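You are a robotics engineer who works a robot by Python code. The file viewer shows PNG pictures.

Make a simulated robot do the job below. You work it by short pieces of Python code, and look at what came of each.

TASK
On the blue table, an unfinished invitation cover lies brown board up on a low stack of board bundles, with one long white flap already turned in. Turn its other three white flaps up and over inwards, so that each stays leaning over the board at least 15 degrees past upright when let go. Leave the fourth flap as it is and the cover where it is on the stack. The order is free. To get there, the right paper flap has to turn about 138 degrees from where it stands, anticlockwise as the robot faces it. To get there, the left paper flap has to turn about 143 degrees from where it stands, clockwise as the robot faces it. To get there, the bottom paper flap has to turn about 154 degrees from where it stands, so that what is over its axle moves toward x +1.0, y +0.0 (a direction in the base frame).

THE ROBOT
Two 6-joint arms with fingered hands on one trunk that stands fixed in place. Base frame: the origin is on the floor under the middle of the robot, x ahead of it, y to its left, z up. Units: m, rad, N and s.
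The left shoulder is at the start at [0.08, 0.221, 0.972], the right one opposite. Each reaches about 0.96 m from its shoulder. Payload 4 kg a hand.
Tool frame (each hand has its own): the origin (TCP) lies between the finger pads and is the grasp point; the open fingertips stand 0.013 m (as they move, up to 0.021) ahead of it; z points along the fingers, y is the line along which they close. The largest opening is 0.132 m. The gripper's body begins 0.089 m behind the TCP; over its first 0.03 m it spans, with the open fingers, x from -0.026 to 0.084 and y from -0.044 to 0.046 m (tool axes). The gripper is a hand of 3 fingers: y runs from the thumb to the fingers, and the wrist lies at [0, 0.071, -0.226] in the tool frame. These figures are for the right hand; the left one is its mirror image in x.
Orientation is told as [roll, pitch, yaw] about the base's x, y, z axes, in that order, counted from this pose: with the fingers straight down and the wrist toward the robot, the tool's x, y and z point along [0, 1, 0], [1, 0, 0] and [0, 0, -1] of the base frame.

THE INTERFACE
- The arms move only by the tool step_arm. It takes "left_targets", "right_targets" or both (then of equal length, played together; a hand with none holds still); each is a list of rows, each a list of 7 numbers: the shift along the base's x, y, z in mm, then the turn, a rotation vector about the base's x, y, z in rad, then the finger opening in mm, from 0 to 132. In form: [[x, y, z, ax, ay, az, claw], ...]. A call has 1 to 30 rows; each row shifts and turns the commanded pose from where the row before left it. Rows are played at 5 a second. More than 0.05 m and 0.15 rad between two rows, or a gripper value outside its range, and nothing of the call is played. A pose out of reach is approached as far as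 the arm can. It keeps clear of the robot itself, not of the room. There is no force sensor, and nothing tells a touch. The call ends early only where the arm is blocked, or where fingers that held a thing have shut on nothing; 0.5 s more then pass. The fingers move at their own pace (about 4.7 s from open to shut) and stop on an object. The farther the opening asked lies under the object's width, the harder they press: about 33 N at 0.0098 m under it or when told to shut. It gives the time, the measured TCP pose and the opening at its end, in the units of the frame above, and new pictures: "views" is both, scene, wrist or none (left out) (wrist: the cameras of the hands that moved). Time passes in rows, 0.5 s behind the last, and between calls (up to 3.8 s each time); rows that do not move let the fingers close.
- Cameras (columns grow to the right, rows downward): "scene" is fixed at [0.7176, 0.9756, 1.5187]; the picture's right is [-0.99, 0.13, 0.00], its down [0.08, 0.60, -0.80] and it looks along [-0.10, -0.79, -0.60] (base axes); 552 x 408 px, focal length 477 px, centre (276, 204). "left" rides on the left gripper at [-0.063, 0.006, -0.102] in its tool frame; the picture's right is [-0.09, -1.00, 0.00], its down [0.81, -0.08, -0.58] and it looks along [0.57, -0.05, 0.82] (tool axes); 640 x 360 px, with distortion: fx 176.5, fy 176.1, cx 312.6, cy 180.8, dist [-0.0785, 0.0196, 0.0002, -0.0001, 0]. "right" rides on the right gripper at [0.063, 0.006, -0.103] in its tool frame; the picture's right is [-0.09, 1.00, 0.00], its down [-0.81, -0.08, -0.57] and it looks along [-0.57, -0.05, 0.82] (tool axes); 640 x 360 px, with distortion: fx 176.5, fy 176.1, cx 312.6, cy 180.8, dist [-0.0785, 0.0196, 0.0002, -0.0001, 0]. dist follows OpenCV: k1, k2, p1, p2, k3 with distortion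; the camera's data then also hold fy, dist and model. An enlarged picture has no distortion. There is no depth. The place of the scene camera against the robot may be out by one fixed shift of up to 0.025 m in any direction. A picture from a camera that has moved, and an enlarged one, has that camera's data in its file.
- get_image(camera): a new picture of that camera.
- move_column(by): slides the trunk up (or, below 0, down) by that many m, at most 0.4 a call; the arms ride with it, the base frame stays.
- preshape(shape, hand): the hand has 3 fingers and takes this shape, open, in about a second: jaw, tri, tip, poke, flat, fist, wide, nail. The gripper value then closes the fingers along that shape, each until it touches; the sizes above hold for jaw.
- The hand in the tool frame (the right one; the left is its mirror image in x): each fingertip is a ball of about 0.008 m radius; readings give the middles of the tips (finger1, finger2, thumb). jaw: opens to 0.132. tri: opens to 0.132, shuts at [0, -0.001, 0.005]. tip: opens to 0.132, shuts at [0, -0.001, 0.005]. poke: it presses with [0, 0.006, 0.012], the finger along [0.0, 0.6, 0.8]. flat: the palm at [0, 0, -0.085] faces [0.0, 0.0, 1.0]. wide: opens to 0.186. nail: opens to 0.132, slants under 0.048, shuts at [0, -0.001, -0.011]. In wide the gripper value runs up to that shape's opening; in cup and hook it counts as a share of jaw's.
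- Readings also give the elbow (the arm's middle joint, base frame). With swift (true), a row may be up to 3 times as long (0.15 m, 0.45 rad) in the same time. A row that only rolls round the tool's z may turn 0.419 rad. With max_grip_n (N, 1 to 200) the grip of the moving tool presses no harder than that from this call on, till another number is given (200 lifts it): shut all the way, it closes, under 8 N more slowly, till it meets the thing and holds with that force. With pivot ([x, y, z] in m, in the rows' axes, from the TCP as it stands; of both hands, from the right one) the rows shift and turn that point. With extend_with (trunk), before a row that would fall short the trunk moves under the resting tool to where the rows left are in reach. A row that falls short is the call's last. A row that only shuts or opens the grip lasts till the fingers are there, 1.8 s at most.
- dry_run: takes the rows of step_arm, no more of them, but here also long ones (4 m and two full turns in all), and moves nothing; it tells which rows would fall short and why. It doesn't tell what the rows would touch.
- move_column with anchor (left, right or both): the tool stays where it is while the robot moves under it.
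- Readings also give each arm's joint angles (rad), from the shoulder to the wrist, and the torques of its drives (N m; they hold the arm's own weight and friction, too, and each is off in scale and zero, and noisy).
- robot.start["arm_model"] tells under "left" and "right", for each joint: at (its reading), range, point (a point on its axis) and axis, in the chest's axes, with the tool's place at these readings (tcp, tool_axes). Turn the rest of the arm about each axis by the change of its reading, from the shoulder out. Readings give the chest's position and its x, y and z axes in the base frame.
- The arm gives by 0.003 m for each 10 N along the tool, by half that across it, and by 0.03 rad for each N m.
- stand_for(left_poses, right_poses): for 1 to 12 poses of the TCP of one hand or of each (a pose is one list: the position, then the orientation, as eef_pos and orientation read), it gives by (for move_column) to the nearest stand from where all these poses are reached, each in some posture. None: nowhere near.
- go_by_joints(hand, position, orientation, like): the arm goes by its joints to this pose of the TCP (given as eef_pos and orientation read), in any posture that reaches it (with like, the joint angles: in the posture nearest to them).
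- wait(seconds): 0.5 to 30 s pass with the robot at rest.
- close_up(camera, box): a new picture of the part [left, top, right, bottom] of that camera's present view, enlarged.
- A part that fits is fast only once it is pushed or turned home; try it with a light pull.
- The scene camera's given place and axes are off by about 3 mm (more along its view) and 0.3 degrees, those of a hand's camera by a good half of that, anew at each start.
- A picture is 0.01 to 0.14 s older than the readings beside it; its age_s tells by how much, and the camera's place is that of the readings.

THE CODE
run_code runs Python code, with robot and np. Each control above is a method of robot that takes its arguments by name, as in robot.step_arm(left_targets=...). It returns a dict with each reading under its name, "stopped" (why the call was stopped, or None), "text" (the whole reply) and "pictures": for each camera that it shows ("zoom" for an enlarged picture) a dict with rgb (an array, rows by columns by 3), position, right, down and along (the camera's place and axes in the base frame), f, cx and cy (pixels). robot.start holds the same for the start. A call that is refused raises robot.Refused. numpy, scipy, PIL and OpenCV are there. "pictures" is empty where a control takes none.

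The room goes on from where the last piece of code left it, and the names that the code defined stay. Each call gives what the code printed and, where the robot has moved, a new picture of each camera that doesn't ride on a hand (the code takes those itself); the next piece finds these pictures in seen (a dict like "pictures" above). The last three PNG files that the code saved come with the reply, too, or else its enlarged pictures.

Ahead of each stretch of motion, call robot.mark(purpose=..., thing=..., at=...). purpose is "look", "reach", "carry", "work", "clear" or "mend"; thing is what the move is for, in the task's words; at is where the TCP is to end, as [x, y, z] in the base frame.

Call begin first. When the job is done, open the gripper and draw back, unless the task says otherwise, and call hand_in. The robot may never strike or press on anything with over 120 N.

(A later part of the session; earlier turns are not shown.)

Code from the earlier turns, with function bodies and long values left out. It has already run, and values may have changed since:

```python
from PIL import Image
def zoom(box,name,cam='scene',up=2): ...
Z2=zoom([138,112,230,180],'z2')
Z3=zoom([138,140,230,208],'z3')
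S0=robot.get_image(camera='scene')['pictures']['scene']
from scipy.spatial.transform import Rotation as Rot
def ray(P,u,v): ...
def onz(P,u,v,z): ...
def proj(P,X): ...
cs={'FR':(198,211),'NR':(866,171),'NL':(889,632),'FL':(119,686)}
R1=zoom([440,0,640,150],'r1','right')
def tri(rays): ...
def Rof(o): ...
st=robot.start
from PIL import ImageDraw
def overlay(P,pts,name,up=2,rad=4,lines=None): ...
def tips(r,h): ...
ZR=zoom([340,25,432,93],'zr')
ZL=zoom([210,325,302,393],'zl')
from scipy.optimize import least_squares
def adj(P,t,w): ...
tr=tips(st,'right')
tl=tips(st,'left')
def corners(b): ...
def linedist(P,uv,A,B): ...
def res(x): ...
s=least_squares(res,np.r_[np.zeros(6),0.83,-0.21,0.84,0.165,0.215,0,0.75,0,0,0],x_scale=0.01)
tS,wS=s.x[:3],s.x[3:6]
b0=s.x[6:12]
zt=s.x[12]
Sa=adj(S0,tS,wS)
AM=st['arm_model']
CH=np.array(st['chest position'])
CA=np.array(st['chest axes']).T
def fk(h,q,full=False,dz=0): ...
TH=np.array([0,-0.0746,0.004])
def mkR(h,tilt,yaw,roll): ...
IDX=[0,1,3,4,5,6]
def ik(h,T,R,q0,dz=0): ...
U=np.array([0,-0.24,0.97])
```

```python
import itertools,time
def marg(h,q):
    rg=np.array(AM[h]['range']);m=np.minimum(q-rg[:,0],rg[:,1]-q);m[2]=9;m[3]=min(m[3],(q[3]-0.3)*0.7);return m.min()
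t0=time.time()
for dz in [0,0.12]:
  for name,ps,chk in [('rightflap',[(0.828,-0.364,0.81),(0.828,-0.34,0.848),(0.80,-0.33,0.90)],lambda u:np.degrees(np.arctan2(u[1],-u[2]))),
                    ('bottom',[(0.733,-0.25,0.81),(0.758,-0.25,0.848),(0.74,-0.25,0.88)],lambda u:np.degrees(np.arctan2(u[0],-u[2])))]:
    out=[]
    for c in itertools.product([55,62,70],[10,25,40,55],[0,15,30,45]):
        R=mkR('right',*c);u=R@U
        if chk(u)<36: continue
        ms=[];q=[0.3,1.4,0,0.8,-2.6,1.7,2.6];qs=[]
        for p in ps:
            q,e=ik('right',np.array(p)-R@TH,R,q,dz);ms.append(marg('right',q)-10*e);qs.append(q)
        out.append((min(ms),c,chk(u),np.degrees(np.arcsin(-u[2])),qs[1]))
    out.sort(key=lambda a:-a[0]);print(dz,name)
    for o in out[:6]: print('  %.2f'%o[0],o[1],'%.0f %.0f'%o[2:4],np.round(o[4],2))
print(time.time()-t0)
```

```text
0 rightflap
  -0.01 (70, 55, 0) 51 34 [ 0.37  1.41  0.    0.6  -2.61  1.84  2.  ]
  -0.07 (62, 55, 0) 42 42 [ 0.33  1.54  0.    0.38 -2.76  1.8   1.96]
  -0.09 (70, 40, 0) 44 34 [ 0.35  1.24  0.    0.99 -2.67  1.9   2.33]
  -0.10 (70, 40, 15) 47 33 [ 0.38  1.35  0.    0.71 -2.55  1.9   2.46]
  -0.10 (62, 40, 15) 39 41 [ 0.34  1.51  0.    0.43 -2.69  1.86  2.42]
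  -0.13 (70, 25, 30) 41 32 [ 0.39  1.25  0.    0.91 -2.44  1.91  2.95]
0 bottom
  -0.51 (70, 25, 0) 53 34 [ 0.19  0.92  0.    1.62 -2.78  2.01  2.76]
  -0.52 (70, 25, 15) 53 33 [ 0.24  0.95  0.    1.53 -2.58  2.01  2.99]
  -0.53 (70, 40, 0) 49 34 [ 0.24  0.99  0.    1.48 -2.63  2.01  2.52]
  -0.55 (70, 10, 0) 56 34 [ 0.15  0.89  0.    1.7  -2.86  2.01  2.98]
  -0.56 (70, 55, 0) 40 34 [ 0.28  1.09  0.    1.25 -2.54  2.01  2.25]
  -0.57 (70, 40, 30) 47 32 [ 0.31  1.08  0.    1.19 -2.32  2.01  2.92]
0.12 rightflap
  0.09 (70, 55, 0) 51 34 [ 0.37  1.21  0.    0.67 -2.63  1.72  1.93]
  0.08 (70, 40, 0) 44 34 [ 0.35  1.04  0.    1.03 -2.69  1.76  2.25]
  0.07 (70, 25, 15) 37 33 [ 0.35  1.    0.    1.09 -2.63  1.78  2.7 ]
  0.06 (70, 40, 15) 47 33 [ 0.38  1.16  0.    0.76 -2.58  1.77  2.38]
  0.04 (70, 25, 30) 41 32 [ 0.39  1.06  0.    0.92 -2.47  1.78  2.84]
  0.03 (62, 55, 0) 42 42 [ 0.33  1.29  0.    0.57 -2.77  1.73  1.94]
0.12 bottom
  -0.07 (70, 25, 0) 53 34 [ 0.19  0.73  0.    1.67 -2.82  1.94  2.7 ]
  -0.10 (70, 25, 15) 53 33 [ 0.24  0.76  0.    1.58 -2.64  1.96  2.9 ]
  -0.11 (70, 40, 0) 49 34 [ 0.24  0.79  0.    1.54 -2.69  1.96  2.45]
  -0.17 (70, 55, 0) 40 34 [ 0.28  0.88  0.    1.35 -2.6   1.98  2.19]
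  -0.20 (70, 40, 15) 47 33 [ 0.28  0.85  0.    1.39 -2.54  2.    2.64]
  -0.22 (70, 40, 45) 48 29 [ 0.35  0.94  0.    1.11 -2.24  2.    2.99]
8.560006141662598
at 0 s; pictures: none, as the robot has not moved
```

```python
FM=np.array([0,0.074,0.005]);UF=np.array([0,0.24,0.97])
for c in [(60,60,180),(62,50,180),(62,45,180),(60,30,180),(55,25,180)]:
    R=mkR('right',*c);u=R@UF;print(c,u,np.degrees(np.arctan2(u[1],-u[2])),np.degrees(np.arctan2(u[0],-u[2])))
    q=[0.3,1.2,0,1,-2,1.2,-0.8]
    for p in [(0.828,-0.372,0.81),(0.828,-0.348,0.848),(0.80,-0.33,0.90),(0.728,-0.25,0.81),(0.752,-0.25,0.848)]:
        q,e=ik('right',np.array(p)-R@FM,R,q);T,_,P=fk('right',q,True);print('  ',p,np.round(q,2),round(e,4),'elbow',P[3],'wrist',P[5])
```

```text
(60, 60, 180) [ 0.36    0.6236 -0.6928] 41.987919030567475 27.457657462814776
   (0.828, -0.372, 0.81) [ 0.46  1.41  0.    0.21 -1.4   1.49 -1.54] 0.0045 elbow [ 0.4162 -0.388   0.9495] wrist [ 0.7239 -0.5408  0.9285]
   (0.828, -0.348, 0.848) [ 0.43  1.34  0.    0.47 -1.42  1.44 -1.35] 0.0 elbow [ 0.4188 -0.3768  0.9232] wrist [ 0.729  -0.5195  0.9662]
   (0.8, -0.33, 0.9) [ 0.42  1.23  0.    0.86 -1.47  1.4  -1.07] 0.0 elbow [ 0.4128 -0.3714  0.8824] wrist [ 0.701  -0.5015  1.0182]
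   (0.728, -0.25, 0.81) [ 0.35  0.81  0.    1.45 -1.54  1.33 -0.9 ] 0.0 elbow [ 0.3582 -0.3226  0.7403] wrist [ 0.629  -0.4215  0.9282]
   (0.752, -0.25, 0.848) [ 0.34  0.92  0.    1.35 -1.56  1.32 -0.89] 0.0 elbow [ 0.3826 -0.3269  0.7755] wrist [ 0.653  -0.4215  0.9662]
(62, 50, 180) [ 0.4781  0.5698 -0.6673] 40.49252683271126 35.620444216989036
   (0.828, -0.372, 0.81) [ 0.46  1.13  0.    0.78 -1.44  1.28 -1.28] 0.0 elbow [ 0.3973 -0.378   0.8452] wrist [ 0.6981 -0.5268  0.9212]
   (0.828, -0.348, 0.848) [ 0.43  1.13  0.    0.89 -1.49  1.24 -1.17] 0.0 elbow [ 0.4024 -0.368   0.8461] wrist [ 0.6981 -0.5028  0.9592]
   (0.8, -0.33, 0.9) [ 0.42  1.1   0.    1.12 -1.57  1.22 -0.95] 0.0 elbow [ 0.3999 -0.364   0.8356] wrist [ 0.6701 -0.4848  1.0112]
   (0.728, -0.25, 0.81) [ 0.34  0.72  0.    1.61 -1.66  1.17 -0.84] 0.0 elbow [ 0.3386 -0.3127  0.7148] wrist [ 0.5981 -0.4048  0.9212]
   (0.752, -0.25, 0.848) [ 0.33  0.83  0.    1.52 -1.68  1.16 -0.81] 0.0 elbow [ 0.3654 -0.3177  0.7472] wrist [ 0.6221 -0.4048  0.9592]
(62, 45, 180) [ 0.5259  0.5259 -0.6673] 38.24381893767505 38.24381893767506
   (0.828, -0.372, 0.81) [ 0.45  1.05  0.    0.93 -1.5   1.18 -1.21] 0.0 elbow [ 0.3893 -0.3712  0.8198] wrist [ 0.6851 -0.5149  0.9212]
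   (0.828, -0.348, 0.848) [ 0.42  1.07  0.    1.02 -1.56  1.15 -1.1 ] 0.0 elbow [ 0.3959 -0.3619  0.8245] wrist [ 0.6851 -0.4909  0.9592]
   (0.8, -0.33, 0.9) [ 0.41  1.05  0.    1.22 -1.65  1.15 -0.89] 0.0 elbow [ 0.3951 -0.3585  0.8197] wrist [ 0.6571 -0.4729  1.0112]
   (0.728, -0.25, 0.81) [ 0.33  0.68  0.    1.68 -1.75  1.1  -0.79] 0.0 elbow [ 0.3312 -0.3065  0.7056] wrist [ 0.5851 -0.3929  0.9212]
   (0.752, -0.25, 0.848) [ 0.31  0.8   0.    1.59 -1.77  1.1  -0.76] 0.0 elbow [ 0.3592 -0.3117  0.737 ] wrist [ 0.6091 -0.3929  0.9592]
(60, 30, 180) [ 0.6236  0.36   -0.6928] 27.457657462814762 41.98791903056748
   (0.828, -0.372, 0.81) [ 0.41  0.92  0.    1.22 -1.78  0.94 -0.99] 0.0 elbow [ 0.3738 -0.3484  0.7749] wrist [ 0.6565 -0.471   0.9282]
   (0.828, -0.348, 0.848) [ 0.37  0.95  0.    1.28 -1.88  0.94 -0.87] 0.0 elbow [ 0.3839 -0.3401  0.7854] wrist [ 0.6565 -0.447   0.9662]
   (0.8, -0.33, 0.9) [ 0.36  0.96  0.    1.44 -2.    0.99 -0.67] 0.0 elbow [ 0.3876 -0.3376  0.79  ] wrist [ 0.6285 -0.429   1.0182]
   (0.728, -0.25, 0.81) [ 0.26  0.62  0.    1.84 -2.12  0.96 -0.58] 0.0 elbow [ 0.3183 -0.285   0.6882] wrist [ 0.5565 -0.349   0.9282]
   (0.752, -0.25, 0.848) [ 0.25  0.73  0.    1.75 -2.15  0.97 -0.54] 0.0 elbow [ 0.3491 -0.2898  0.7185] wrist [ 0.5805 -0.349   0.9662]
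(55, 25, 180) [ 0.5954  0.2776 -0.753 ] 20.239439332663487 38.33346909126627
   (0.828, -0.372, 0.81) [ 0.38  0.93  0.    1.26 -1.99  0.92 -0.84] 0.0 elbow [ 0.3791 -0.3399  0.7776] wrist [ 0.6585 -0.451   0.945 ]
   (0.828, -0.348, 0.848) [ 0.34  0.97  0.    1.31 -2.08  0.93 -0.73] 0.0 elbow [ 0.39   -0.3314  0.7901] wrist [ 0.6585 -0.427   0.983 ]
   (0.8, -0.33, 0.9) [ 0.33  0.99  0.    1.46 -2.19  1.01 -0.55] 0.0 elbow [ 0.3951 -0.3286  0.7973] wrist [ 0.6305 -0.409   1.035 ]
   (0.728, -0.25, 0.81) [ 0.22  0.64  0.    1.85 -2.33  1.   -0.45] 0.0 elbow [ 0.328  -0.2769  0.6949] wrist [ 0.5585 -0.329   0.945 ]
   (0.752, -0.25, 0.848) [ 0.21  0.76  0.    1.76 -2.35  1.01 -0.43] 0.0 elbow [ 0.3584 -0.2807  0.7264] wrist [ 0.5825 -0.329   0.983 ]
at 0 s; pictures: none, as the robot has not moved
```

```python
def handpts(h):
    s=1 if h=='right' else -1
    P=[(0.012,0.074,0.005,0.01),(-0.012,0.074,0.005,0.01),(0,-0.075,0.004,0.01),(0,0.058,-0.05,0.025),(0,-0.063,-0.047,0.013),(0,0,-0.125,0.05),(s*0.068,0.006,-0.11,0.025),(0,0.035,-0.18,0.04),(0,0.071,-0.226,0.055)]
    return np.array(P)
def boxd(p,lo,hi): return np.linalg.norm(np.maximum(np.maximum(np.array(lo)-p,p-np.array(hi)),0),axis=-1)+np.minimum(np.max(np.maximum(np.array(lo)-p,p-np.array(hi)),axis=-1),0)
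def segd(p,a,b):
    t=np.clip((p-a)@(b-a)/((b-a)@(b-a)),0,1);return np.linalg.norm(p-a-t[:,None]*(b-a),axis=1)
BOX=[([0.735,-0.56,0.60],[1.6,1.2,0.755]),([0.77,0.0,0.75],[1.1,0.4,0.80]),([0.728,-0.37,0.75],[0.92,-0.105,0.845])]
def clear(h,q):
    T,R,P=fk(h,q,True);H=handpts(h);W=T+H[:,:3]@R.T
    d=[(boxd(W,*b)-H[:,3]).min() for b in BOX]
    ds=[(segd(W[:7],P[1],P[3])-H[:7,3]-0.04).min(),(np.linalg.norm(W[:7]-P[3],axis=1)-H[:7,3]-0.075).min(),(np.linalg.norm(W[:7]-P[0],axis=1)-H[:7,3]-0.07).min()]
    return np.array(d),np.array(ds),T,R
def bez(C,s):
    from math import comb
    n=len(C)-1;return sum(comb(n,i)*(s**i*(1-s)**(n-i))[:,None]*np.array(C[i])[None] for i in range(n+1))
RL=mkR('left',65,35,30);RR=mkR('right',64,52,180)
pLh=np.array([0.785,-0.065,0.865]);pRh=np.array([0.80,-0.335,0.895])
qL1,e1=ik('left',pLh-RL@TH,RL,[-0.3,1.4,0,0.8,0.5,-1.6,0.2]);qR1,e2=ik('right',pRh-RR@FM,RR,[0.42,1.1,0,1.1,-1.57,1.2,-0.95])
print(qL1,e1,qR1,e2)
def plan(h,q0,q1,init):
    q0=np.array(q0);S=np.linspace(0,1,25);rg=np.array(AM[h]['range'])
    def Q(x):
        C=[q0]
        for c in x.reshape(-1,6):
            q=np.zeros(7);q[IDX]=c;C.append(q)
        return C+[q1]
    def f(x):
        qs=bez(Q(x),S);r=[];Ts=[];Rs=[]
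        for s_,q in zip(S,qs):
            d,ds,T,R=clear(h,q);Ts.append(T);Rs.append(R)
            r+=list(20*np.maximum(0,np.minimum([0.04,0.04,0.03],0.5*s_)-d))+list(10*np.maximum(0,min(0.05,0.015+0.3*s_)-ds))
            r+=list(3*np.maximum(0,0.07-np.minimum(q-rg[:,0],rg[:,1]-q)[IDX]))
        Rs=Rot.from_matrix(Rs)
        return np.r_[r,np.diff(Ts,axis=0).ravel(),0.12*(Rs[1:]*Rs[:-1].inv()).as_rotvec().ravel(),0.1*np.diff(qs,axis=0).ravel()]
    s=least_squares(f,np.array([c[IDX] for c in init]).ravel(),max_nfev=40)
    return Q(s.x)
qL0=np.array(st['left_joint angles']);qR0=np.array(st['right_joint angles'])
t0=time.time()
CL=plan('left',qL0,qL1,[np.array([0,0.2,0,1.5,0,-1.9,0]),np.array([-0.2,0.4,0,2.0,0.4,-1.8,0.3]),np.array([-0.3,1.0,0,1.9,0.5,-1.8,0.4])])
CR=plan('right',qR0,qR1,[qR0+(qR1-qR0)*k for k in (0.25,0.5,0.75)])
print(time.time()-t0)
for h,C in [('left',CL),('right',CR)]:
    for q in bez(C,np.linspace(0,1,13)):
        d,ds,T,R=clear(h,q);print(h,np.round(q,2),np.round(T,3),np.round(R[:,2],2),np.round(d.min(),3),np.round(ds.min(),3))
```

```text
[-0.2178  1.1873  0.      1.1457  0.5299 -1.9328  0.2312] 2.285860807871861e-07 [ 0.4351  1.102   0.      1.0701 -1.4912  1.2477 -1.0103] 5.3738993964439146e-14
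5.633910417556763
left [ 0.    0.69  0.    0.74  0.   -1.62  0.  ] [0.726 0.221 0.387] [ 0.48 -0.   -0.88] 0.0 0.257
left [-0.1   0.5   0.    1.09 -0.09 -1.78 -0.02] [0.683 0.177 0.4  ] [ 0.49  0.01 -0.87] 0.048 0.239
left [-0.19  0.36  0.    1.4  -0.13 -1.87 -0.01] [0.654 0.141 0.441] [ 0.57  0.01 -0.82] 0.081 0.228
left [-0.26  0.28  0.    1.66 -0.14 -1.92  0.01] [0.637 0.11  0.499] [ 0.67 -0.03 -0.74] 0.057 0.222
left [-0.31  0.25  0.    1.87 -0.12 -1.94  0.04] [0.631 0.081 0.566] [ 0.77 -0.09 -0.63] 0.043 0.22
left [-0.34  0.26  0.    2.01 -0.08 -1.93  0.08] [0.633 0.054 0.636] [ 0.85 -0.16 -0.51] 0.05 0.221
left [-0.36  0.32  0.    2.08 -0.02 -1.92  0.12] [0.642 0.029 0.703] [ 0.9  -0.22 -0.38] 0.049 0.223
left [-0.36  0.42  0.    2.08  0.05 -1.9   0.17] [0.66  0.007 0.765] [ 0.92 -0.28 -0.28] 0.077 0.225
left [-0.35  0.54  0.    2.02  0.13 -1.88  0.21] [ 0.687 -0.014  0.821] [ 0.92 -0.32 -0.21] 0.053 0.226
left [-0.33  0.69  0.    1.89  0.22 -1.88  0.24] [ 0.723 -0.031  0.868] [ 0.91 -0.37 -0.19] 0.04 0.227
left [-0.3   0.85  0.    1.7   0.31 -1.88  0.25] [ 0.762 -0.043  0.904] [ 0.89 -0.41 -0.22] 0.034 0.226
left [-0.26  1.02  0.    1.45  0.42 -1.9   0.25] [ 0.799 -0.049  0.925] [ 0.83 -0.46 -0.3 ] 0.03 0.223
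left [-0.22  1.19  0.    1.15  0.53 -1.93  0.23] [ 0.826 -0.048  0.925] [ 0.74 -0.52 -0.42] 0.035 0.219
right [ 0.02  1.38  0.    2.27  0.01  1.94 -0.01] [ 0.251 -0.225  1.031] [ 0.  0. -1.] 0.432 0.012
right [ 0.19  1.26  0.    2.15 -0.13  1.94 -0.13] [ 0.277 -0.224  1.033] [-0.2   0.18 -0.96] 0.404 0.044
right [ 0.31  1.17  0.    2.04 -0.28  1.94 -0.23] [ 0.316 -0.225  1.034] [-0.27  0.38 -0.88] 0.369 0.071
right [ 0.39  1.1   0.    1.93 -0.43  1.94 -0.34] [ 0.362 -0.23   1.031] [-0.26  0.54 -0.8 ] 0.329 0.086
right [ 0.45  1.06  0.    1.84 -0.58  1.92 -0.43] [ 0.41  -0.237  1.026] [-0.21  0.66 -0.72] 0.288 0.1
right [ 0.48  1.03  0.    1.74 -0.72  1.9  -0.53] [ 0.46  -0.246  1.02 ] [-0.13  0.75 -0.65] 0.245 0.118
right [ 0.5   1.02  0.    1.65 -0.86  1.86 -0.61] [ 0.51  -0.255  1.013] [-0.04  0.8  -0.6 ] 0.203 0.139
right [ 0.51  1.01  0.    1.55 -0.99  1.81 -0.69] [ 0.56  -0.264  1.005] [ 0.05  0.83 -0.55] 0.161 0.163
right [ 0.5   1.02  0.    1.46 -1.11  1.73 -0.77] [ 0.611 -0.273  0.997] [ 0.14  0.85 -0.51] 0.121 0.189
right [ 0.5   1.03  0.    1.36 -1.22  1.64 -0.84] [ 0.663 -0.282  0.99 ] [ 0.25  0.84 -0.48] 0.085 0.213
right [ 0.48  1.05  0.    1.27 -1.32  1.52 -0.9 ] [ 0.715 -0.293  0.981] [ 0.35  0.82 -0.46] 0.06 0.237
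right [ 0.46  1.07  0.    1.17 -1.41  1.39 -0.96] [ 0.767 -0.304  0.972] [ 0.45  0.77 -0.44] 0.049 0.254
right [ 0.44  1.1   0.    1.07 -1.49  1.25 -1.01] [ 0.817 -0.313  0.964] [ 0.55  0.71 -0.44] 0.04 0.271
at 0 s; pictures: none, as the robot has not moved
```

```python
RL=mkR('left',65,35,35)
pLh=np.array([0.80,-0.068,0.86])
qL1,e1=ik('left',pLh-RL@TH,RL,qL1);print(qL1,e1,RL@U)
for p in [(0.825,-0.112,0.808),(0.825,-0.136,0.85),(0.815,-0.09,0.82),(0.80,-0.11,0.91)]:
    print(ik('left',np.array(p)-RL@TH,RL,qL1))
CL=plan('left',qL0,qL1,CL[1:4])
def ease(n,a=0.22):
    t=(np.arange(n)+0.5)/n;v=np.minimum(1,np.minimum(t,1-t)/a);v=np.sin(v*np.pi/2);return np.r_[0,np.cumsum(v)/v.sum()]
def timed(h,C,n):
    S=np.linspace(0,1,200);F=[fk(h,q) for q in bez(C,S)]
    T=np.array([f[0] for f in F]);R=Rot.from_matrix([f[1] for f in F])
    dl=np.hypot(np.linalg.norm(np.diff(T,axis=0),axis=1)/0.05,(R[1:]*R[:-1].inv()).magnitude()/0.15)
    L=np.r_[0,np.cumsum(dl)];e=ease(n);ss=np.interp(e*L[-1],L,S)
    F=[fk(h,q) for q in bez(C,ss)]
    dT=cmd[h][0]-F[0][0];dR=Rot.from_matrix(cmd[h][1]@F[0][1].T).as_rotvec()
    return [(f[0]+dT*(1-k),Rot.from_rotvec(dR*(1-k)).as_matrix()@f[1]) for f,k in zip(F,e)][1:]
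cmd={h:(np.array(st[h+'_eef_pos']),Rof(st[h+'_orientation'])) for h in ['left','right']}
def rows(h,poses,g=132):
    T0,R0=cmd[h];out=[]
    for T,R in poses:
        out.append([float(v) for v in np.r_[(T-T0)*1000,Rot.from_matrix(R@R0.T).as_rotvec(),g]]);T0,R0=T,R
    return out
def go(left=None,right=None,dry=False,views='none'):
    kw={}
    if left: kw['left_targets']=rows('left',left)
    if right: kw['right_targets']=rows('right',right)
    if dry:
        for k,v in kw.items():
            v=np.array(v);print(k,len(v),np.linalg.norm(v[:,:3],axis=1).max(),np.linalg.norm(v[:,3:6],axis=1).max())
        r=robot.dry_run(**kw);print(r['text']);return r
    r=robot.step_arm(views=views,**kw)
    if left: cmd['left']=left[-1]
    if right: cmd['right']=right[-1]
    print(r['text'])
    for h in cmd:
        print(h,'err mm',(np.array(r[h+'_eef_pos'])-cmd[h][0])*1000,'rot',Rot.from_matrix(Rof(r[h+'_orientation'])@cmd[h][1].T).as_rotvec(),'\n tips',tips(r,h).round(4).tolist())
    return r
PL=timed('left',CL,26);PR=timed('right',CR,26)
_=go(PL,PR,dry=True)
```

```text
[-0.2005  1.2122  0.      1.0487  0.5822 -1.8647  0.2648] 1.9913384282151034e-13 [ 0.5731 -0.5693 -0.5881]
(array([-0.2561,  1.2383,  0.    ,  0.8207,  0.5376, -1.669 ,  0.1956]), np.float64(4.4481608008543337e-13))
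(array([-0.2896,  1.3467,  0.    ,  0.718 ,  0.5244, -1.659 ,  0.2241]), np.float64(2.510483532656123e-12))
(array([-0.2282,  1.2006,  0.    ,  0.9403,  0.5548, -1.7516,  0.2178]), np.float64(2.043710546041673e-10))
(array([-0.2627,  1.3475,  0.    ,  0.9132,  0.5542, -1.8387,  0.3068]), np.float64(1.63556724758051e-14))
left_targets 26 37.31593326079307 0.06858587850034978
right_targets 26 33.36299504378379 0.131231004382765
every row is in reach
left fingertips at the last pose, as now bent (base frame): [[0.888, -0.038, 0.978], [0.895, -0.019, 0.966], [0.8, -0.068, 0.862]]
right fingertips at the last pose, as now bent (base frame): [[0.808, -0.342, 0.896], [0.79, -0.327, 0.896], [0.839, -0.284, 1.03]]
at 0 s; pictures: scene
```

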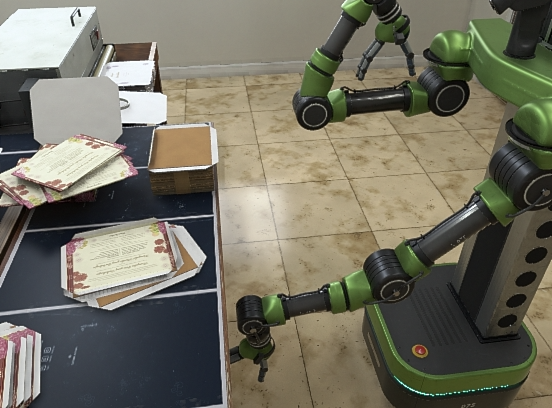

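```python
print([round(clear('left',q)[0].min(),3) for q in bez(CL,np.linspace(0,1,25))])
robot.mark(purpose='reach',thing='invitation cover and its left paper flap',at=[float(v) for v in PL[-1][0]])
r1=go(PL,PR,views='both')
P1=r1['pictures']
def outline(b):
    C=corners(b);ks=['FR','NR','NL','FL','FR']
    return [np.concatenate([np.linspace(C[a],C[c],20) for a,c in zip(ks,ks[1:])])]
for h in ['left','right']: overlay(P1[h],np.r_[tips(r1,'left'),tips(r1,'right')],h,lines=outline(b0))
```

```text
[np.float64(0.0), np.float64(0.022), np.float64(0.045), np.float64(0.069), np.float64(0.074), np.float64(0.065), np.float64(0.057), np.float64(0.04), np.float64(0.041), np.float64(0.046), np.float64(0.049), np.float64(0.05), np.float64(0.049), np.float64(0.046), np.float64(0.055), np.float64(0.067), np.float64(0.07), np.float64(0.054), np.float64(0.04), np.float64(0.042), np.float64(0.039), np.float64(0.033), np.float64(0.03), np.float64(0.03), np.float64(0.03)]
clock: 6.4
left_eef_pos: [0.8412, -0.0466, 0.9205]
left_orientation: [-0.883, -0.841, 0.414]
left_finger_gap: 0.1314
left_shape: jaw
left_fingertips: [[-0.011, 0.0736, 0.0046], [0.0122, 0.0743, 0.0053], [0.0002, -0.0746, 0.0035]]
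left_joint angles: [-0.202, 1.204, 0.0, 1.087, 0.583, -1.887, 0.278]
left_joint torques: [0.36, 23.93, -0.76, 9.35, 0.58, 0.38, -0.12]
left_elbow: [0.4358, 0.1455, 0.8741]
right_eef_pos: [0.8169, -0.3134, 0.9643]
right_orientation: [-0.01, 1.115, -2.239]
right_finger_gap: 0.1323
right_shape: jaw
right_fingertips: [[0.0123, 0.0734, 0.0044], [-0.0116, 0.0742, 0.0053], [-0.0002, -0.0745, 0.0043]]
right_joint angles: [0.438, 1.094, 0.0, 1.1, -1.496, 1.251, -0.986]
right_joint torques: [-0.86, 24.56, 0.41, 6.9, 0.75, -0.44, -0.08]
right_elbow: [0.3981, -0.3694, 0.8316]
left joints allow a turn about the tool's z of: [3.316, -2.618]
right joints allow a turn about the tool's z of: [2.967, -1.047]
trunk travel left (down, up): [-0.225, 0.615]
chest position: [0.0044, -0.0006, 0.9711]
chest axes: [[1.0, 0.0, -0.0041], [0.0, 1.0, 0.0012], [0.0041, -0.0012, 1.0]]
left err mm [-1.5282 -0.9169  3.4262] rot [ 0.0049 -0.0026  0.001 ] 
 tips [[0.8866, -0.0382, 0.9791], [0.8938, -0.0195, 0.9673], [0.7983, -0.0683, 0.8633]]
right err mm [-0.305  -0.4214  0.5974] rot [0.0011 0.0047 0.004 ] 
 tips [[0.809, -0.3432, 0.8964], [0.7904, -0.3282, 0.8954], [0.8394, -0.2845, 1.0293]]
at 6 s; pictures: scene, left.png, right.png
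```

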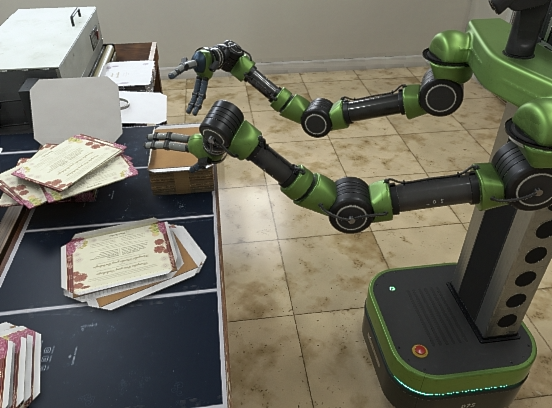

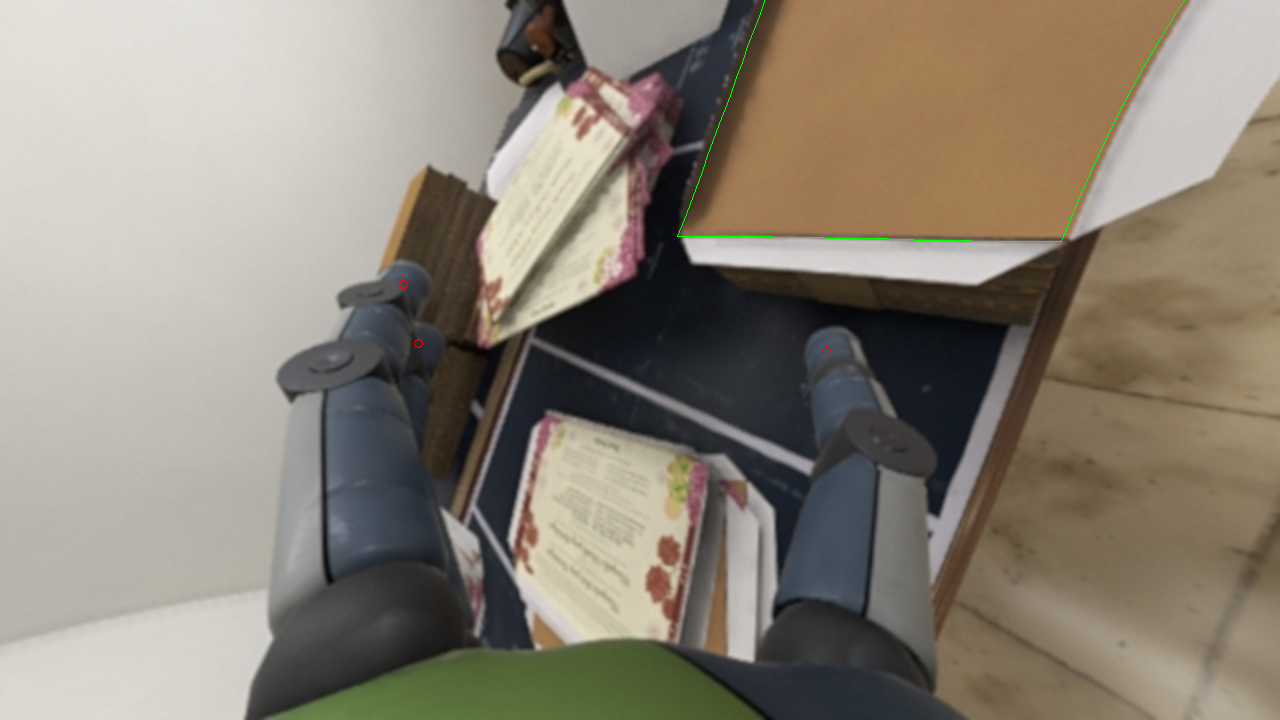

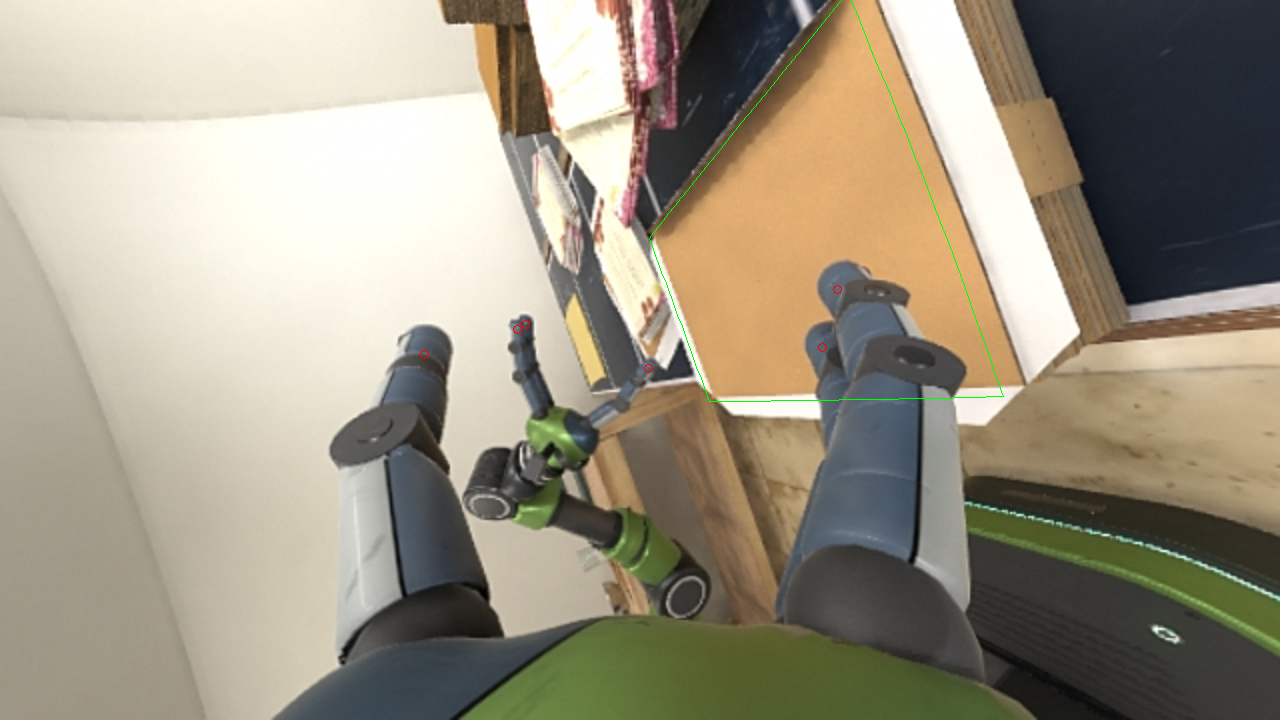

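```python
A1=zoom([320,60,630,220],'a1','left')
A2=zoom([310,100,570,230],'a2','right')
A3=zoom([380,0,540,110],'a3','right')
```

```text
a1 1.99 times; it has an f, cx and cy of its own 351.7 -14.9 268.0 (358, 640, 3)
a2 2.28 times; it has an f, cx and cy of its own 402.3 5.8 218.1 (358, 640, 3)
a3 2.89 times; it has an f, cx and cy of its own 509.4 -135.9 568.1 (358, 640, 3)
at 6 s; pictures: a1.png, a2.png, a3.png
```

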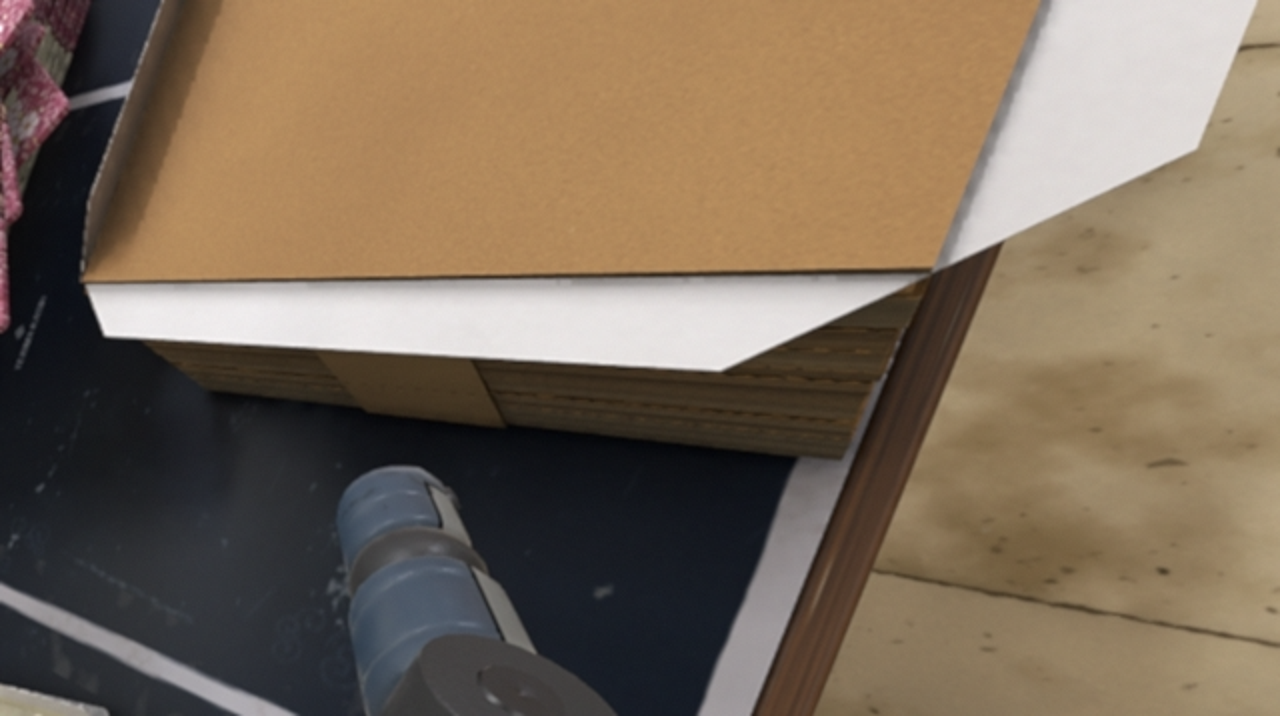

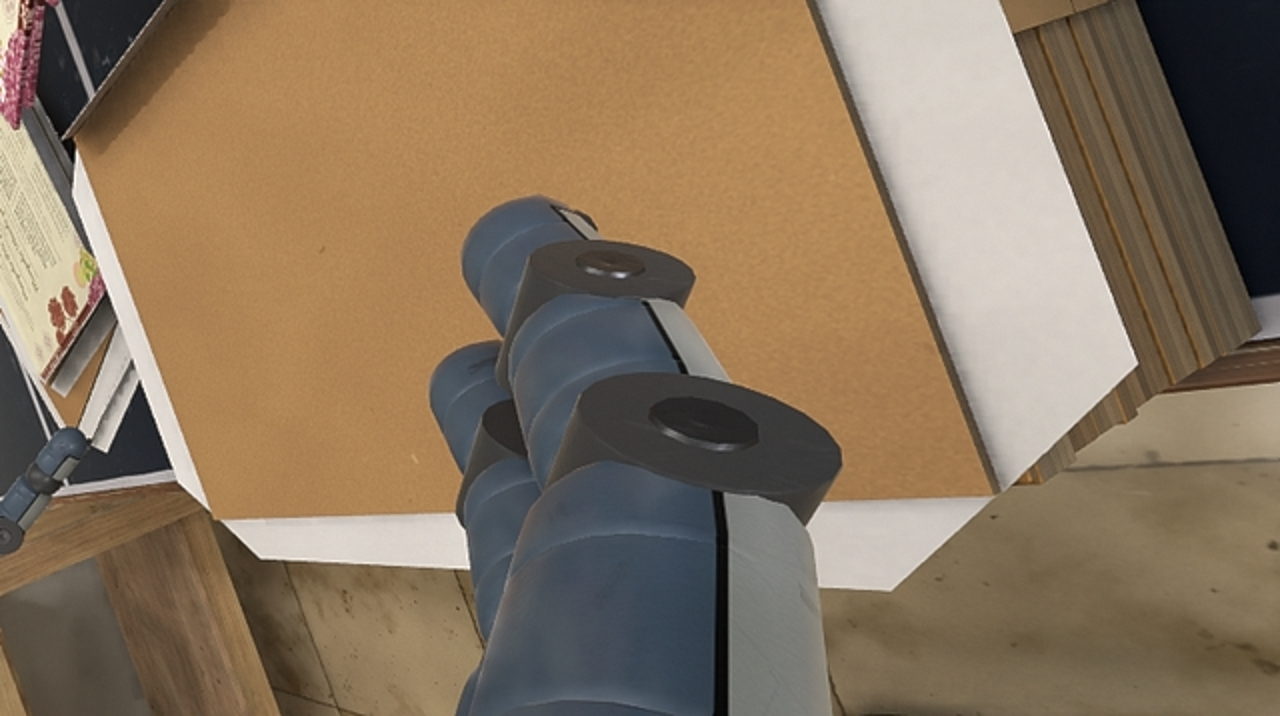

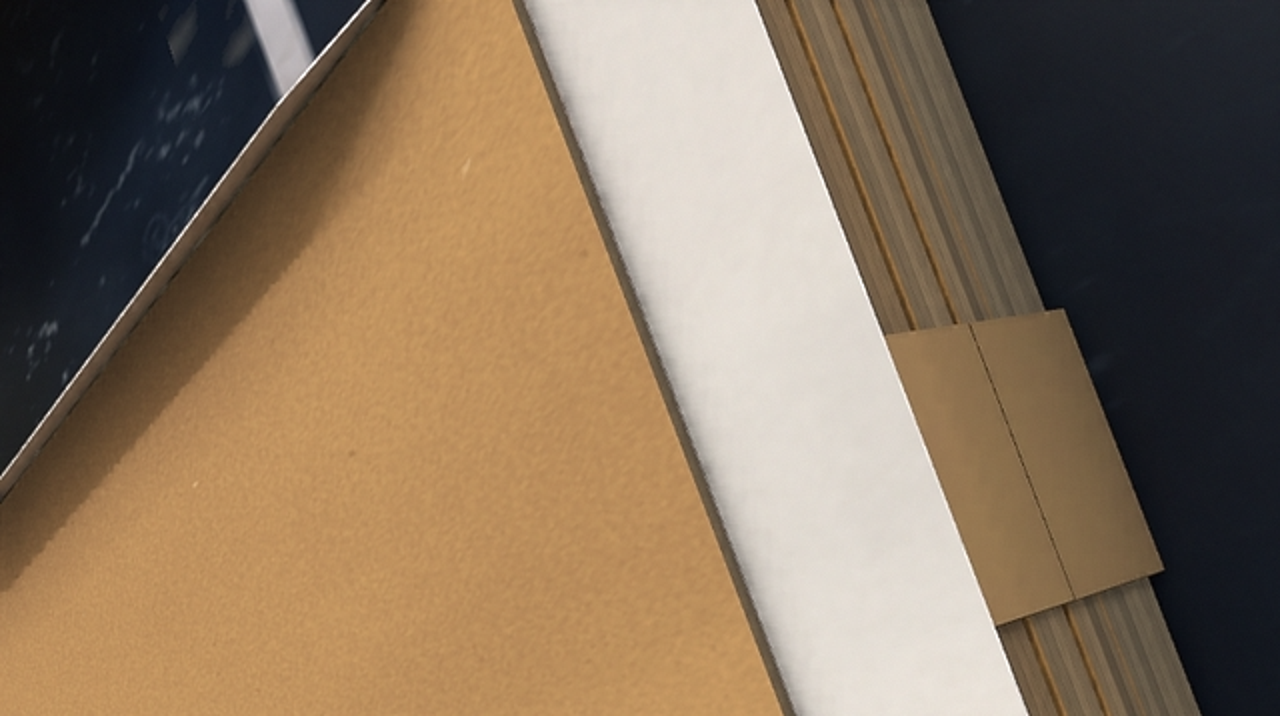

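```python
A4=zoom([150,55,242,123],'a4');overlay(A4,tips(r1,'right'),'a4');print(proj(A4,tips(r1,'right'))*2)
A5=zoom([135,120,227,188],'a5');overlay(A5,tips(r1,'left'),'a5');print(proj(A5,tips(r1,'left'))*2)
A6=zoom([185,115,445,215],'a6','right');overlay(A6,np.r_[tips(r1,'left'),tips(r1,'right')],'a6');print(proj(A6,np.r_[tips(r1,'left'),tips(r1,'right')])*2)
```

```text
a4 6.00 times; it has an f, cx and cy of its own 2860.8 756.0 894.0 (408, 552, 3)
[[444.6614 624.1302]
 [521.049  650.413 ]
 [235.6986 199.9714]]
a5 6.00 times; it has an f, cx and cy of its own 2860.8 846.0 504.0 (408, 552, 3)
[[145.7889 164.0023]
 [109.2329 267.2116]
 [671.3438 553.2311]]
a6 2.34 times; it has an f, cx and cy of its own 413.4 313.5 218.5 (358, 640, 3)
[[ 372.0257  361.9522]
 [ 391.1159  348.6239]
 [ 681.3611  452.8113]
 [1139.0606  262.2006]
 [1101.2997  403.1957]
 [ 146.0928  419.0057]]
at 6 s; pictures: a4.png, a5.png, a6.png
```

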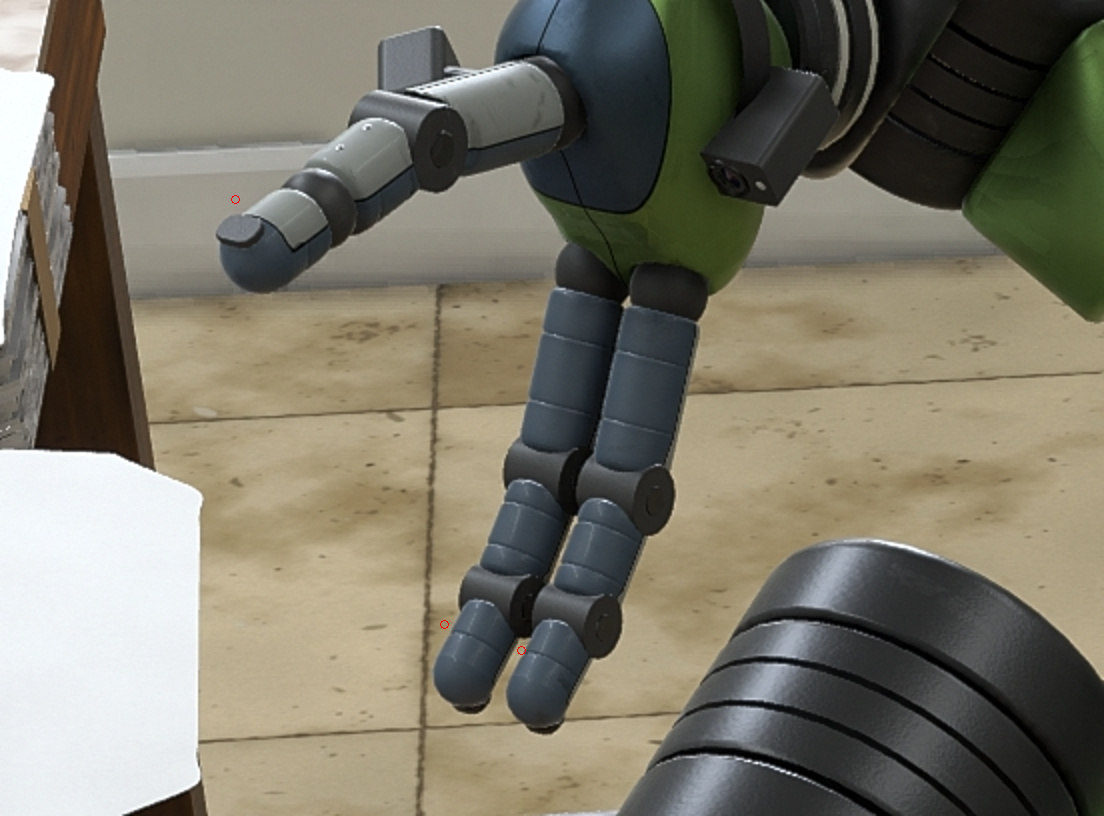

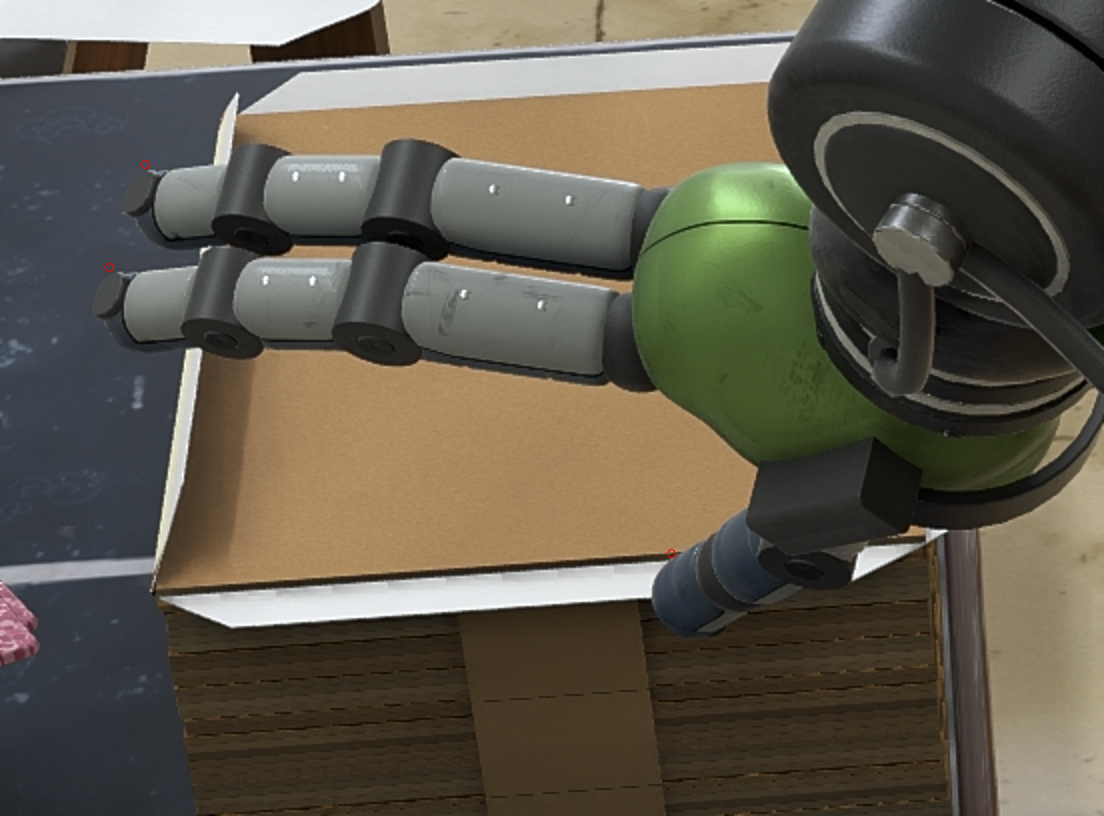

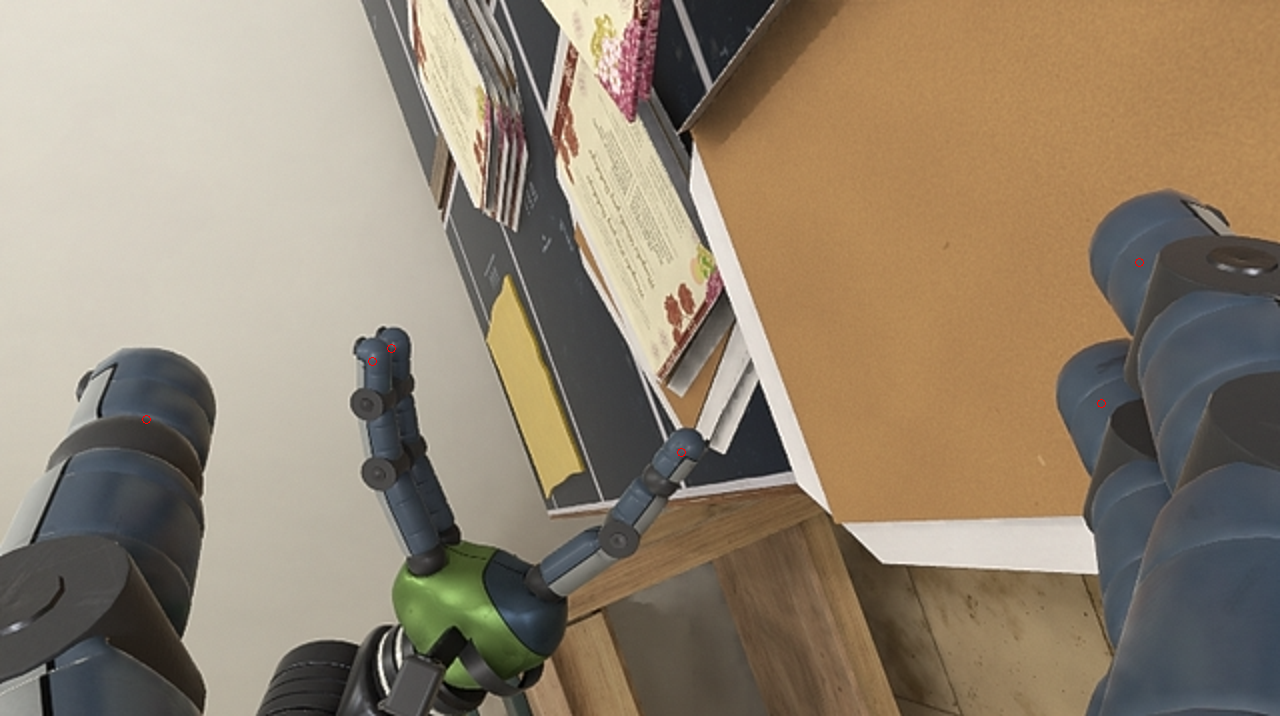

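```python
NOM={'right':np.array([[0.0115,0.074,0.005],[-0.0115,0.074,0.005],[0,-0.0746,0.004]]),'left':np.array([[-0.0115,0.074,0.005],[0.0115,0.074,0.005],[0,-0.0746,0.004]])}
def ntips(r,h): return np.array(r[h+'_eef_pos'])+NOM[h]@Rof(r[h+'_orientation']).T
def adjc(P,c):
    B=np.array([P['right'],P['down'],P['along']]).T
    return adj(P,B@c[:3],B@c[3:])
free=['lf','ln','rf','rn','bl','br','sNL','sFL','sNR','dk','lt']
obs=[('s',Z2,dict(FR=(198,211),NR=(866,171),NL=(889,632),FL=(121,686),dk=(540,409),lt=(807,380),lf=(195,723),ln=(812,680),rf=(265,168),rn=(795,136),br=(938,210),bl=(966,596))),
('s',Z3,dict(sNL=(918,611),sFL=(184,667))),
('l',A1,dict(FL=(85,282),NL=(932,267),lf=(105,336),ln=(723,371),bl=(1197,149),sNL=(843,458),sFL=(212,391),L2=(396,521))),
('l',P1['left'],dict(L0=(405,286),L1=(420,345))),
('r',A2,dict(FL=(76,139),NL=(213,519),NR=(993,494),rn=(1137,364),br=(891,590),bl=(261,558),sNR=(1262,336),dk=(322,249),lt=(415,458))),
('r',R1,dict(sNL=(1030,21))),
('s',A4,dict(R0=(466,677),R1=(539,698),R2=(258,255))),('s',A5,dict(L0=(168,210),L1=(140,311),L2=(690,598))),
('r',A6,dict(L0=(373,355),L1=(393,344),L2=(686,446),R0=(1153,250),R1=(1110,388),R2=(152,405))),
('s',ZR,dict(S0=(260,637),S1=(228,598),S2=(863,580))),('s',ZL,dict(T2=(610,655)))]
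def unpack(x):
    cam=dict(s=x[:6],l=x[6:12],r=x[12:18]);b=x[18:24];W=corners(b)
    for i,k in enumerate(free): W[k]=x[24+3*i:27+3*i]
    o=x[24+3*len(free):].reshape(4,3)
    for j,(n,t) in enumerate([('L',ntips(r1,'left')),('R',ntips(r1,'right')),('S',ntips(st,'right')),('T',ntips(st,'left'))]):
        for i in range(3): W[n+str(i)]=t[i]+o[j]
    return cam,b,W,o
def res2(x,pr=False):
    cam,b,W,o=unpack(x)
    r=[cam['s'][:3]/0.012,cam['s'][3:]/0.004,o.ravel()/0.0008]
    for k in 'lr': r+=[cam[k][:3]/0.0018,cam[k][3:]/0.004]
    for c,P,d in obs:
        Q=adjc(P,cam[c])
        for k,uv in d.items():
            e=proj(Q,W[k])[0]*2-uv;r.append(e/(4 if k[-1].isdigit() or P is R1 else 2))
            if pr: print(c,k,e.round(1),end='; ')
    for P,uv in [(A2,(806,0)),(A3,(512,0)),(A3,(783,715)),(R1,(1280,205)),(R1,(1138,369))]:
        r.append([linedist(adjc(P,cam['r']),(uv[0]/2,uv[1]/2),W['NR'],W['NL' if P is R1 else 'FR'])/0.003])
    r.append([(W['rf'][2]-W['rn'][2])/0.0005,(W['lf'][2]-W['ln'][2])/0.0005,(W['bl'][2]-W['br'][2])/0.0005,(W['sNR'][2]-W['sNL'][2])/0.0005,(W['sFL'][2]-W['sNL'][2])/0.0005,(W['dk'][2]-b[2])/0.0002,(W['lt'][2]-b[2])/0.0002])
    return np.concatenate(r)
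ini=[(0.9,-0.107,0.84),(0.77,-0.107,0.84),(0.9,-0.37,0.84),(0.77,-0.37,0.84),(0.73,-0.14,0.84),(0.73,-0.33,0.84),(0.75,-0.125,0.75),(0.92,-0.125,0.75),(0.75,-0.35,0.75),(0.83,-0.24,0.84),(0.77,-0.24,0.84)]
s=least_squares(res2,np.r_[np.zeros(18),b0,np.ravel(ini),np.zeros(12)],x_scale=0.01,loss='soft_l1')
res2(s.x,True);cam,b1,W,o=unpack(s.x);sd=np.sqrt(np.diag(np.linalg.inv(s.jac.T@s.jac)))
print('\n',s.cost,cam,b1,sd[18:24],o)
for k in list(corners(b1))+free: print(k,W[k])
```

```text
s FR [-2.4  0.6]; s NR [ 0.3 -1.1]; s NL [-2.2 -0.2]; s FL [ 1.8 -0.3]; s dk [-0.1  0.4]; s lt [0.5 0.2]; s lf [-0.4 -0.1]; s ln [-1.7 -0.5]; s rf [ 0. -0.]; s rn [ 0.1 -0. ]; s br [ 0.9 -0.4]; s bl [-0.3  0.8]; s sNL [-0.1 -0.1]; s sFL [1.2 0.9]; l FL [0.5 0.1]; l NL [-0.2  0.3]; l lf [0.8 0.3]; l ln [0.7 0.5]; l bl [-0.  -0.3]; l sNL [-0.  -0.1]; l sFL [-5.2 -2.1]; l L2 [-4.5 -1.4]; l L0 [0.4 0.6]; l L1 [1.  0.8]; r FL [-1.5 -0.1]; r NL [1.2 0.4]; r NR [-0.1  0.9]; r rn [-0. -0.]; r br [-0.1 -0.6]; r bl [-0.3  0.8]; r sNR [-0.  0.]; r dk [0.4 0. ]; r lt [ 0.1 -0.7]; r sNL [-0.7 -1.3]; s R0 [-0.5 -0.5]; s R1 [-0.1 -1.1]; s R2 [ 0.1 -0.1]; s L0 [3.9 0.2]; s L1 [1.4 1.4]; s L2 [-0.1 -3.7]; r L0 [0.6 0. ]; r L1 [ 0.6 -0.1]; r L2 [-1.7  0.3]; r R0 [-1.7 -0.5]; r R1 [1.1 1.7]; r R2 [ 0.3 -0.9]; s S0 [-4.1  0.9]; s S1 [0.5 1.3]; s S2 [ 7.2 -1.2]; s T2 [-0.8  0.7]; 
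 12.587431925422113 {'s': array([-0.0011, -0.0017, -0.0143,  0.0046, -0.0006,  0.0016]), 'l': array([-0.0012, -0.0011,  0.0012,  0.0033, -0.0018, -0.0011]), 'r': array([-0.001 ,  0.0021,  0.0003, -0.0012, -0.0006, -0.0011])} [ 0.8346 -0.2411  0.8363  0.1698  0.2248 -0.0009] [0.0005 0.0005 0.0006 0.0005 0.0007 0.0022] [[ 0.0001  0.0001 -0.0001]
 [-0.0001 -0.     -0.0003]
 [ 0.0002 -0.0002  0.0001]
 [-0.0002 -0.0001  0.0001]]
FR [ 0.9194 -0.3535  0.8363]
NR [ 0.7496 -0.3534  0.8363]
NL [ 0.7498 -0.1286  0.8363]
FL [ 0.9196 -0.1287  0.8363]
lf [ 0.9025 -0.1105  0.8367]
ln [ 0.7672 -0.1103  0.8366]
rf [ 0.9029 -0.3718  0.8381]
rn [ 0.7675 -0.3714  0.8381]
bl [ 0.7316 -0.1466  0.833 ]
br [ 0.7318 -0.3355  0.833 ]
sNL [ 0.7496 -0.1267  0.7502]
sFL [ 0.9189 -0.1264  0.7502]
sNR [ 0.7485 -0.356   0.7502]
dk [ 0.8301 -0.2404  0.8364]
lt [ 0.7661 -0.246   0.8364]
at 6 s; pictures: none, as the robot has not moved
```

```python
ZB=b1[2];ZH=ZB-0.0018;YL=-0.1286;YR=-0.3535;XN=0.7497
offL=np.array([-0.0012,-0.0007,0.0025])  # measured minus commanded
pL0=cmd['left'][0]+cmd['left'][1]@TH+offL
pL1=np.array([0.826,YL+0.0165,0.814])
pR0=cmd['right'][0]+cmd['right'][1]@FM
pR1=np.array([0.822,-0.322,0.8445])
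e=ease(9,0.45)[1:]
PL=[(p-offL-RL@TH,RL) for p in bez([pL0,np.array([0.812,-0.082,0.822]),pL1],e)]
PR=[(p-RR@FM,RR) for p in bez([pR0,pR1+[0,0,0.012],pR1],e)]
robot.mark(purpose='reach',thing='left paper flap, with the right hand holding the cover',at=[float(v) for v in PL[-1][0]])
r2=go(PL,PR,views='both')
B1=zoom([320,60,630,220],'b1','left')
B2=zoom([370,100,500,190],'b2','right')
B3=zoom([138,100,230,168],'b3')
```

```text
clock: 8.6
left_eef_pos: [0.8699, -0.0893, 0.8706]
left_orientation: [-0.883, -0.841, 0.414]
left_finger_gap: 0.1314
left_shape: jaw
left_fingertips: [[-0.011, 0.0736, 0.0046], [0.0122, 0.0743, 0.0053], [0.0002, -0.0746, 0.0035]]
left_joint angles: [-0.255, 1.241, 0.0, 0.845, 0.536, -1.689, 0.204]
left_joint torques: [0.09, 26.21, -0.66, 10.0, 0.55, 0.42, -0.18]
left_elbow: [0.434, 0.1309, 0.8858]
right_eef_pos: [0.839, -0.2995, 0.9146]
right_orientation: [-0.01, 1.115, -2.239]
right_finger_gap: 0.1323
right_shape: jaw
right_fingertips: [[0.0123, 0.0734, 0.0044], [-0.0116, 0.0742, 0.0053], [-0.0002, -0.0745, 0.0043]]
right_joint angles: [0.405, 1.065, 0.0, 1.004, -1.47, 1.234, -1.121]
right_joint torques: [-0.92, 24.11, 0.61, 7.1, 0.71, -0.4, -0.15]
right_elbow: [0.3978, -0.3554, 0.8215]
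left joints allow a turn about the tool's z of: [3.316, -2.618]
right joints allow a turn about the tool's z of: [3.491, -0.873]
trunk travel left (down, up): [-0.225, 0.615]
chest position: [0.0045, -0.0007, 0.9711]
chest axes: [[1.0, 0.0, -0.0043], [0.0, 1.0, 0.0013], [0.0043, -0.0013, 1.0]]
left err mm [-0.0282 -0.2169  2.0262] rot [ 0.0049 -0.0026  0.001 ] 
 tips [[0.9153, -0.0809, 0.9292], [0.9225, -0.0622, 0.9174], [0.827, -0.111, 0.8134]]
right err mm [-0.205   0.4786  1.3974] rot [0.0011 0.0047 0.004 ] 
 tips [[0.8311, -0.3293, 0.8467], [0.8125, -0.3143, 0.8457], [0.8615, -0.2706, 0.9796]]
b1 1.99 times; it has an f, cx and cy of its own 351.7 -14.9 268.0 (358, 640, 3)
b2 3.68 times; it has an f, cx and cy of its own 648.9 -159.3 322.2 (358, 640, 3)
b3 6.00 times; it has an f, cx and cy of its own 2860.8 828.0 624.0 (408, 552, 3)
at 9 s; pictures: scene, b1.png, b2.png, b3.png
```

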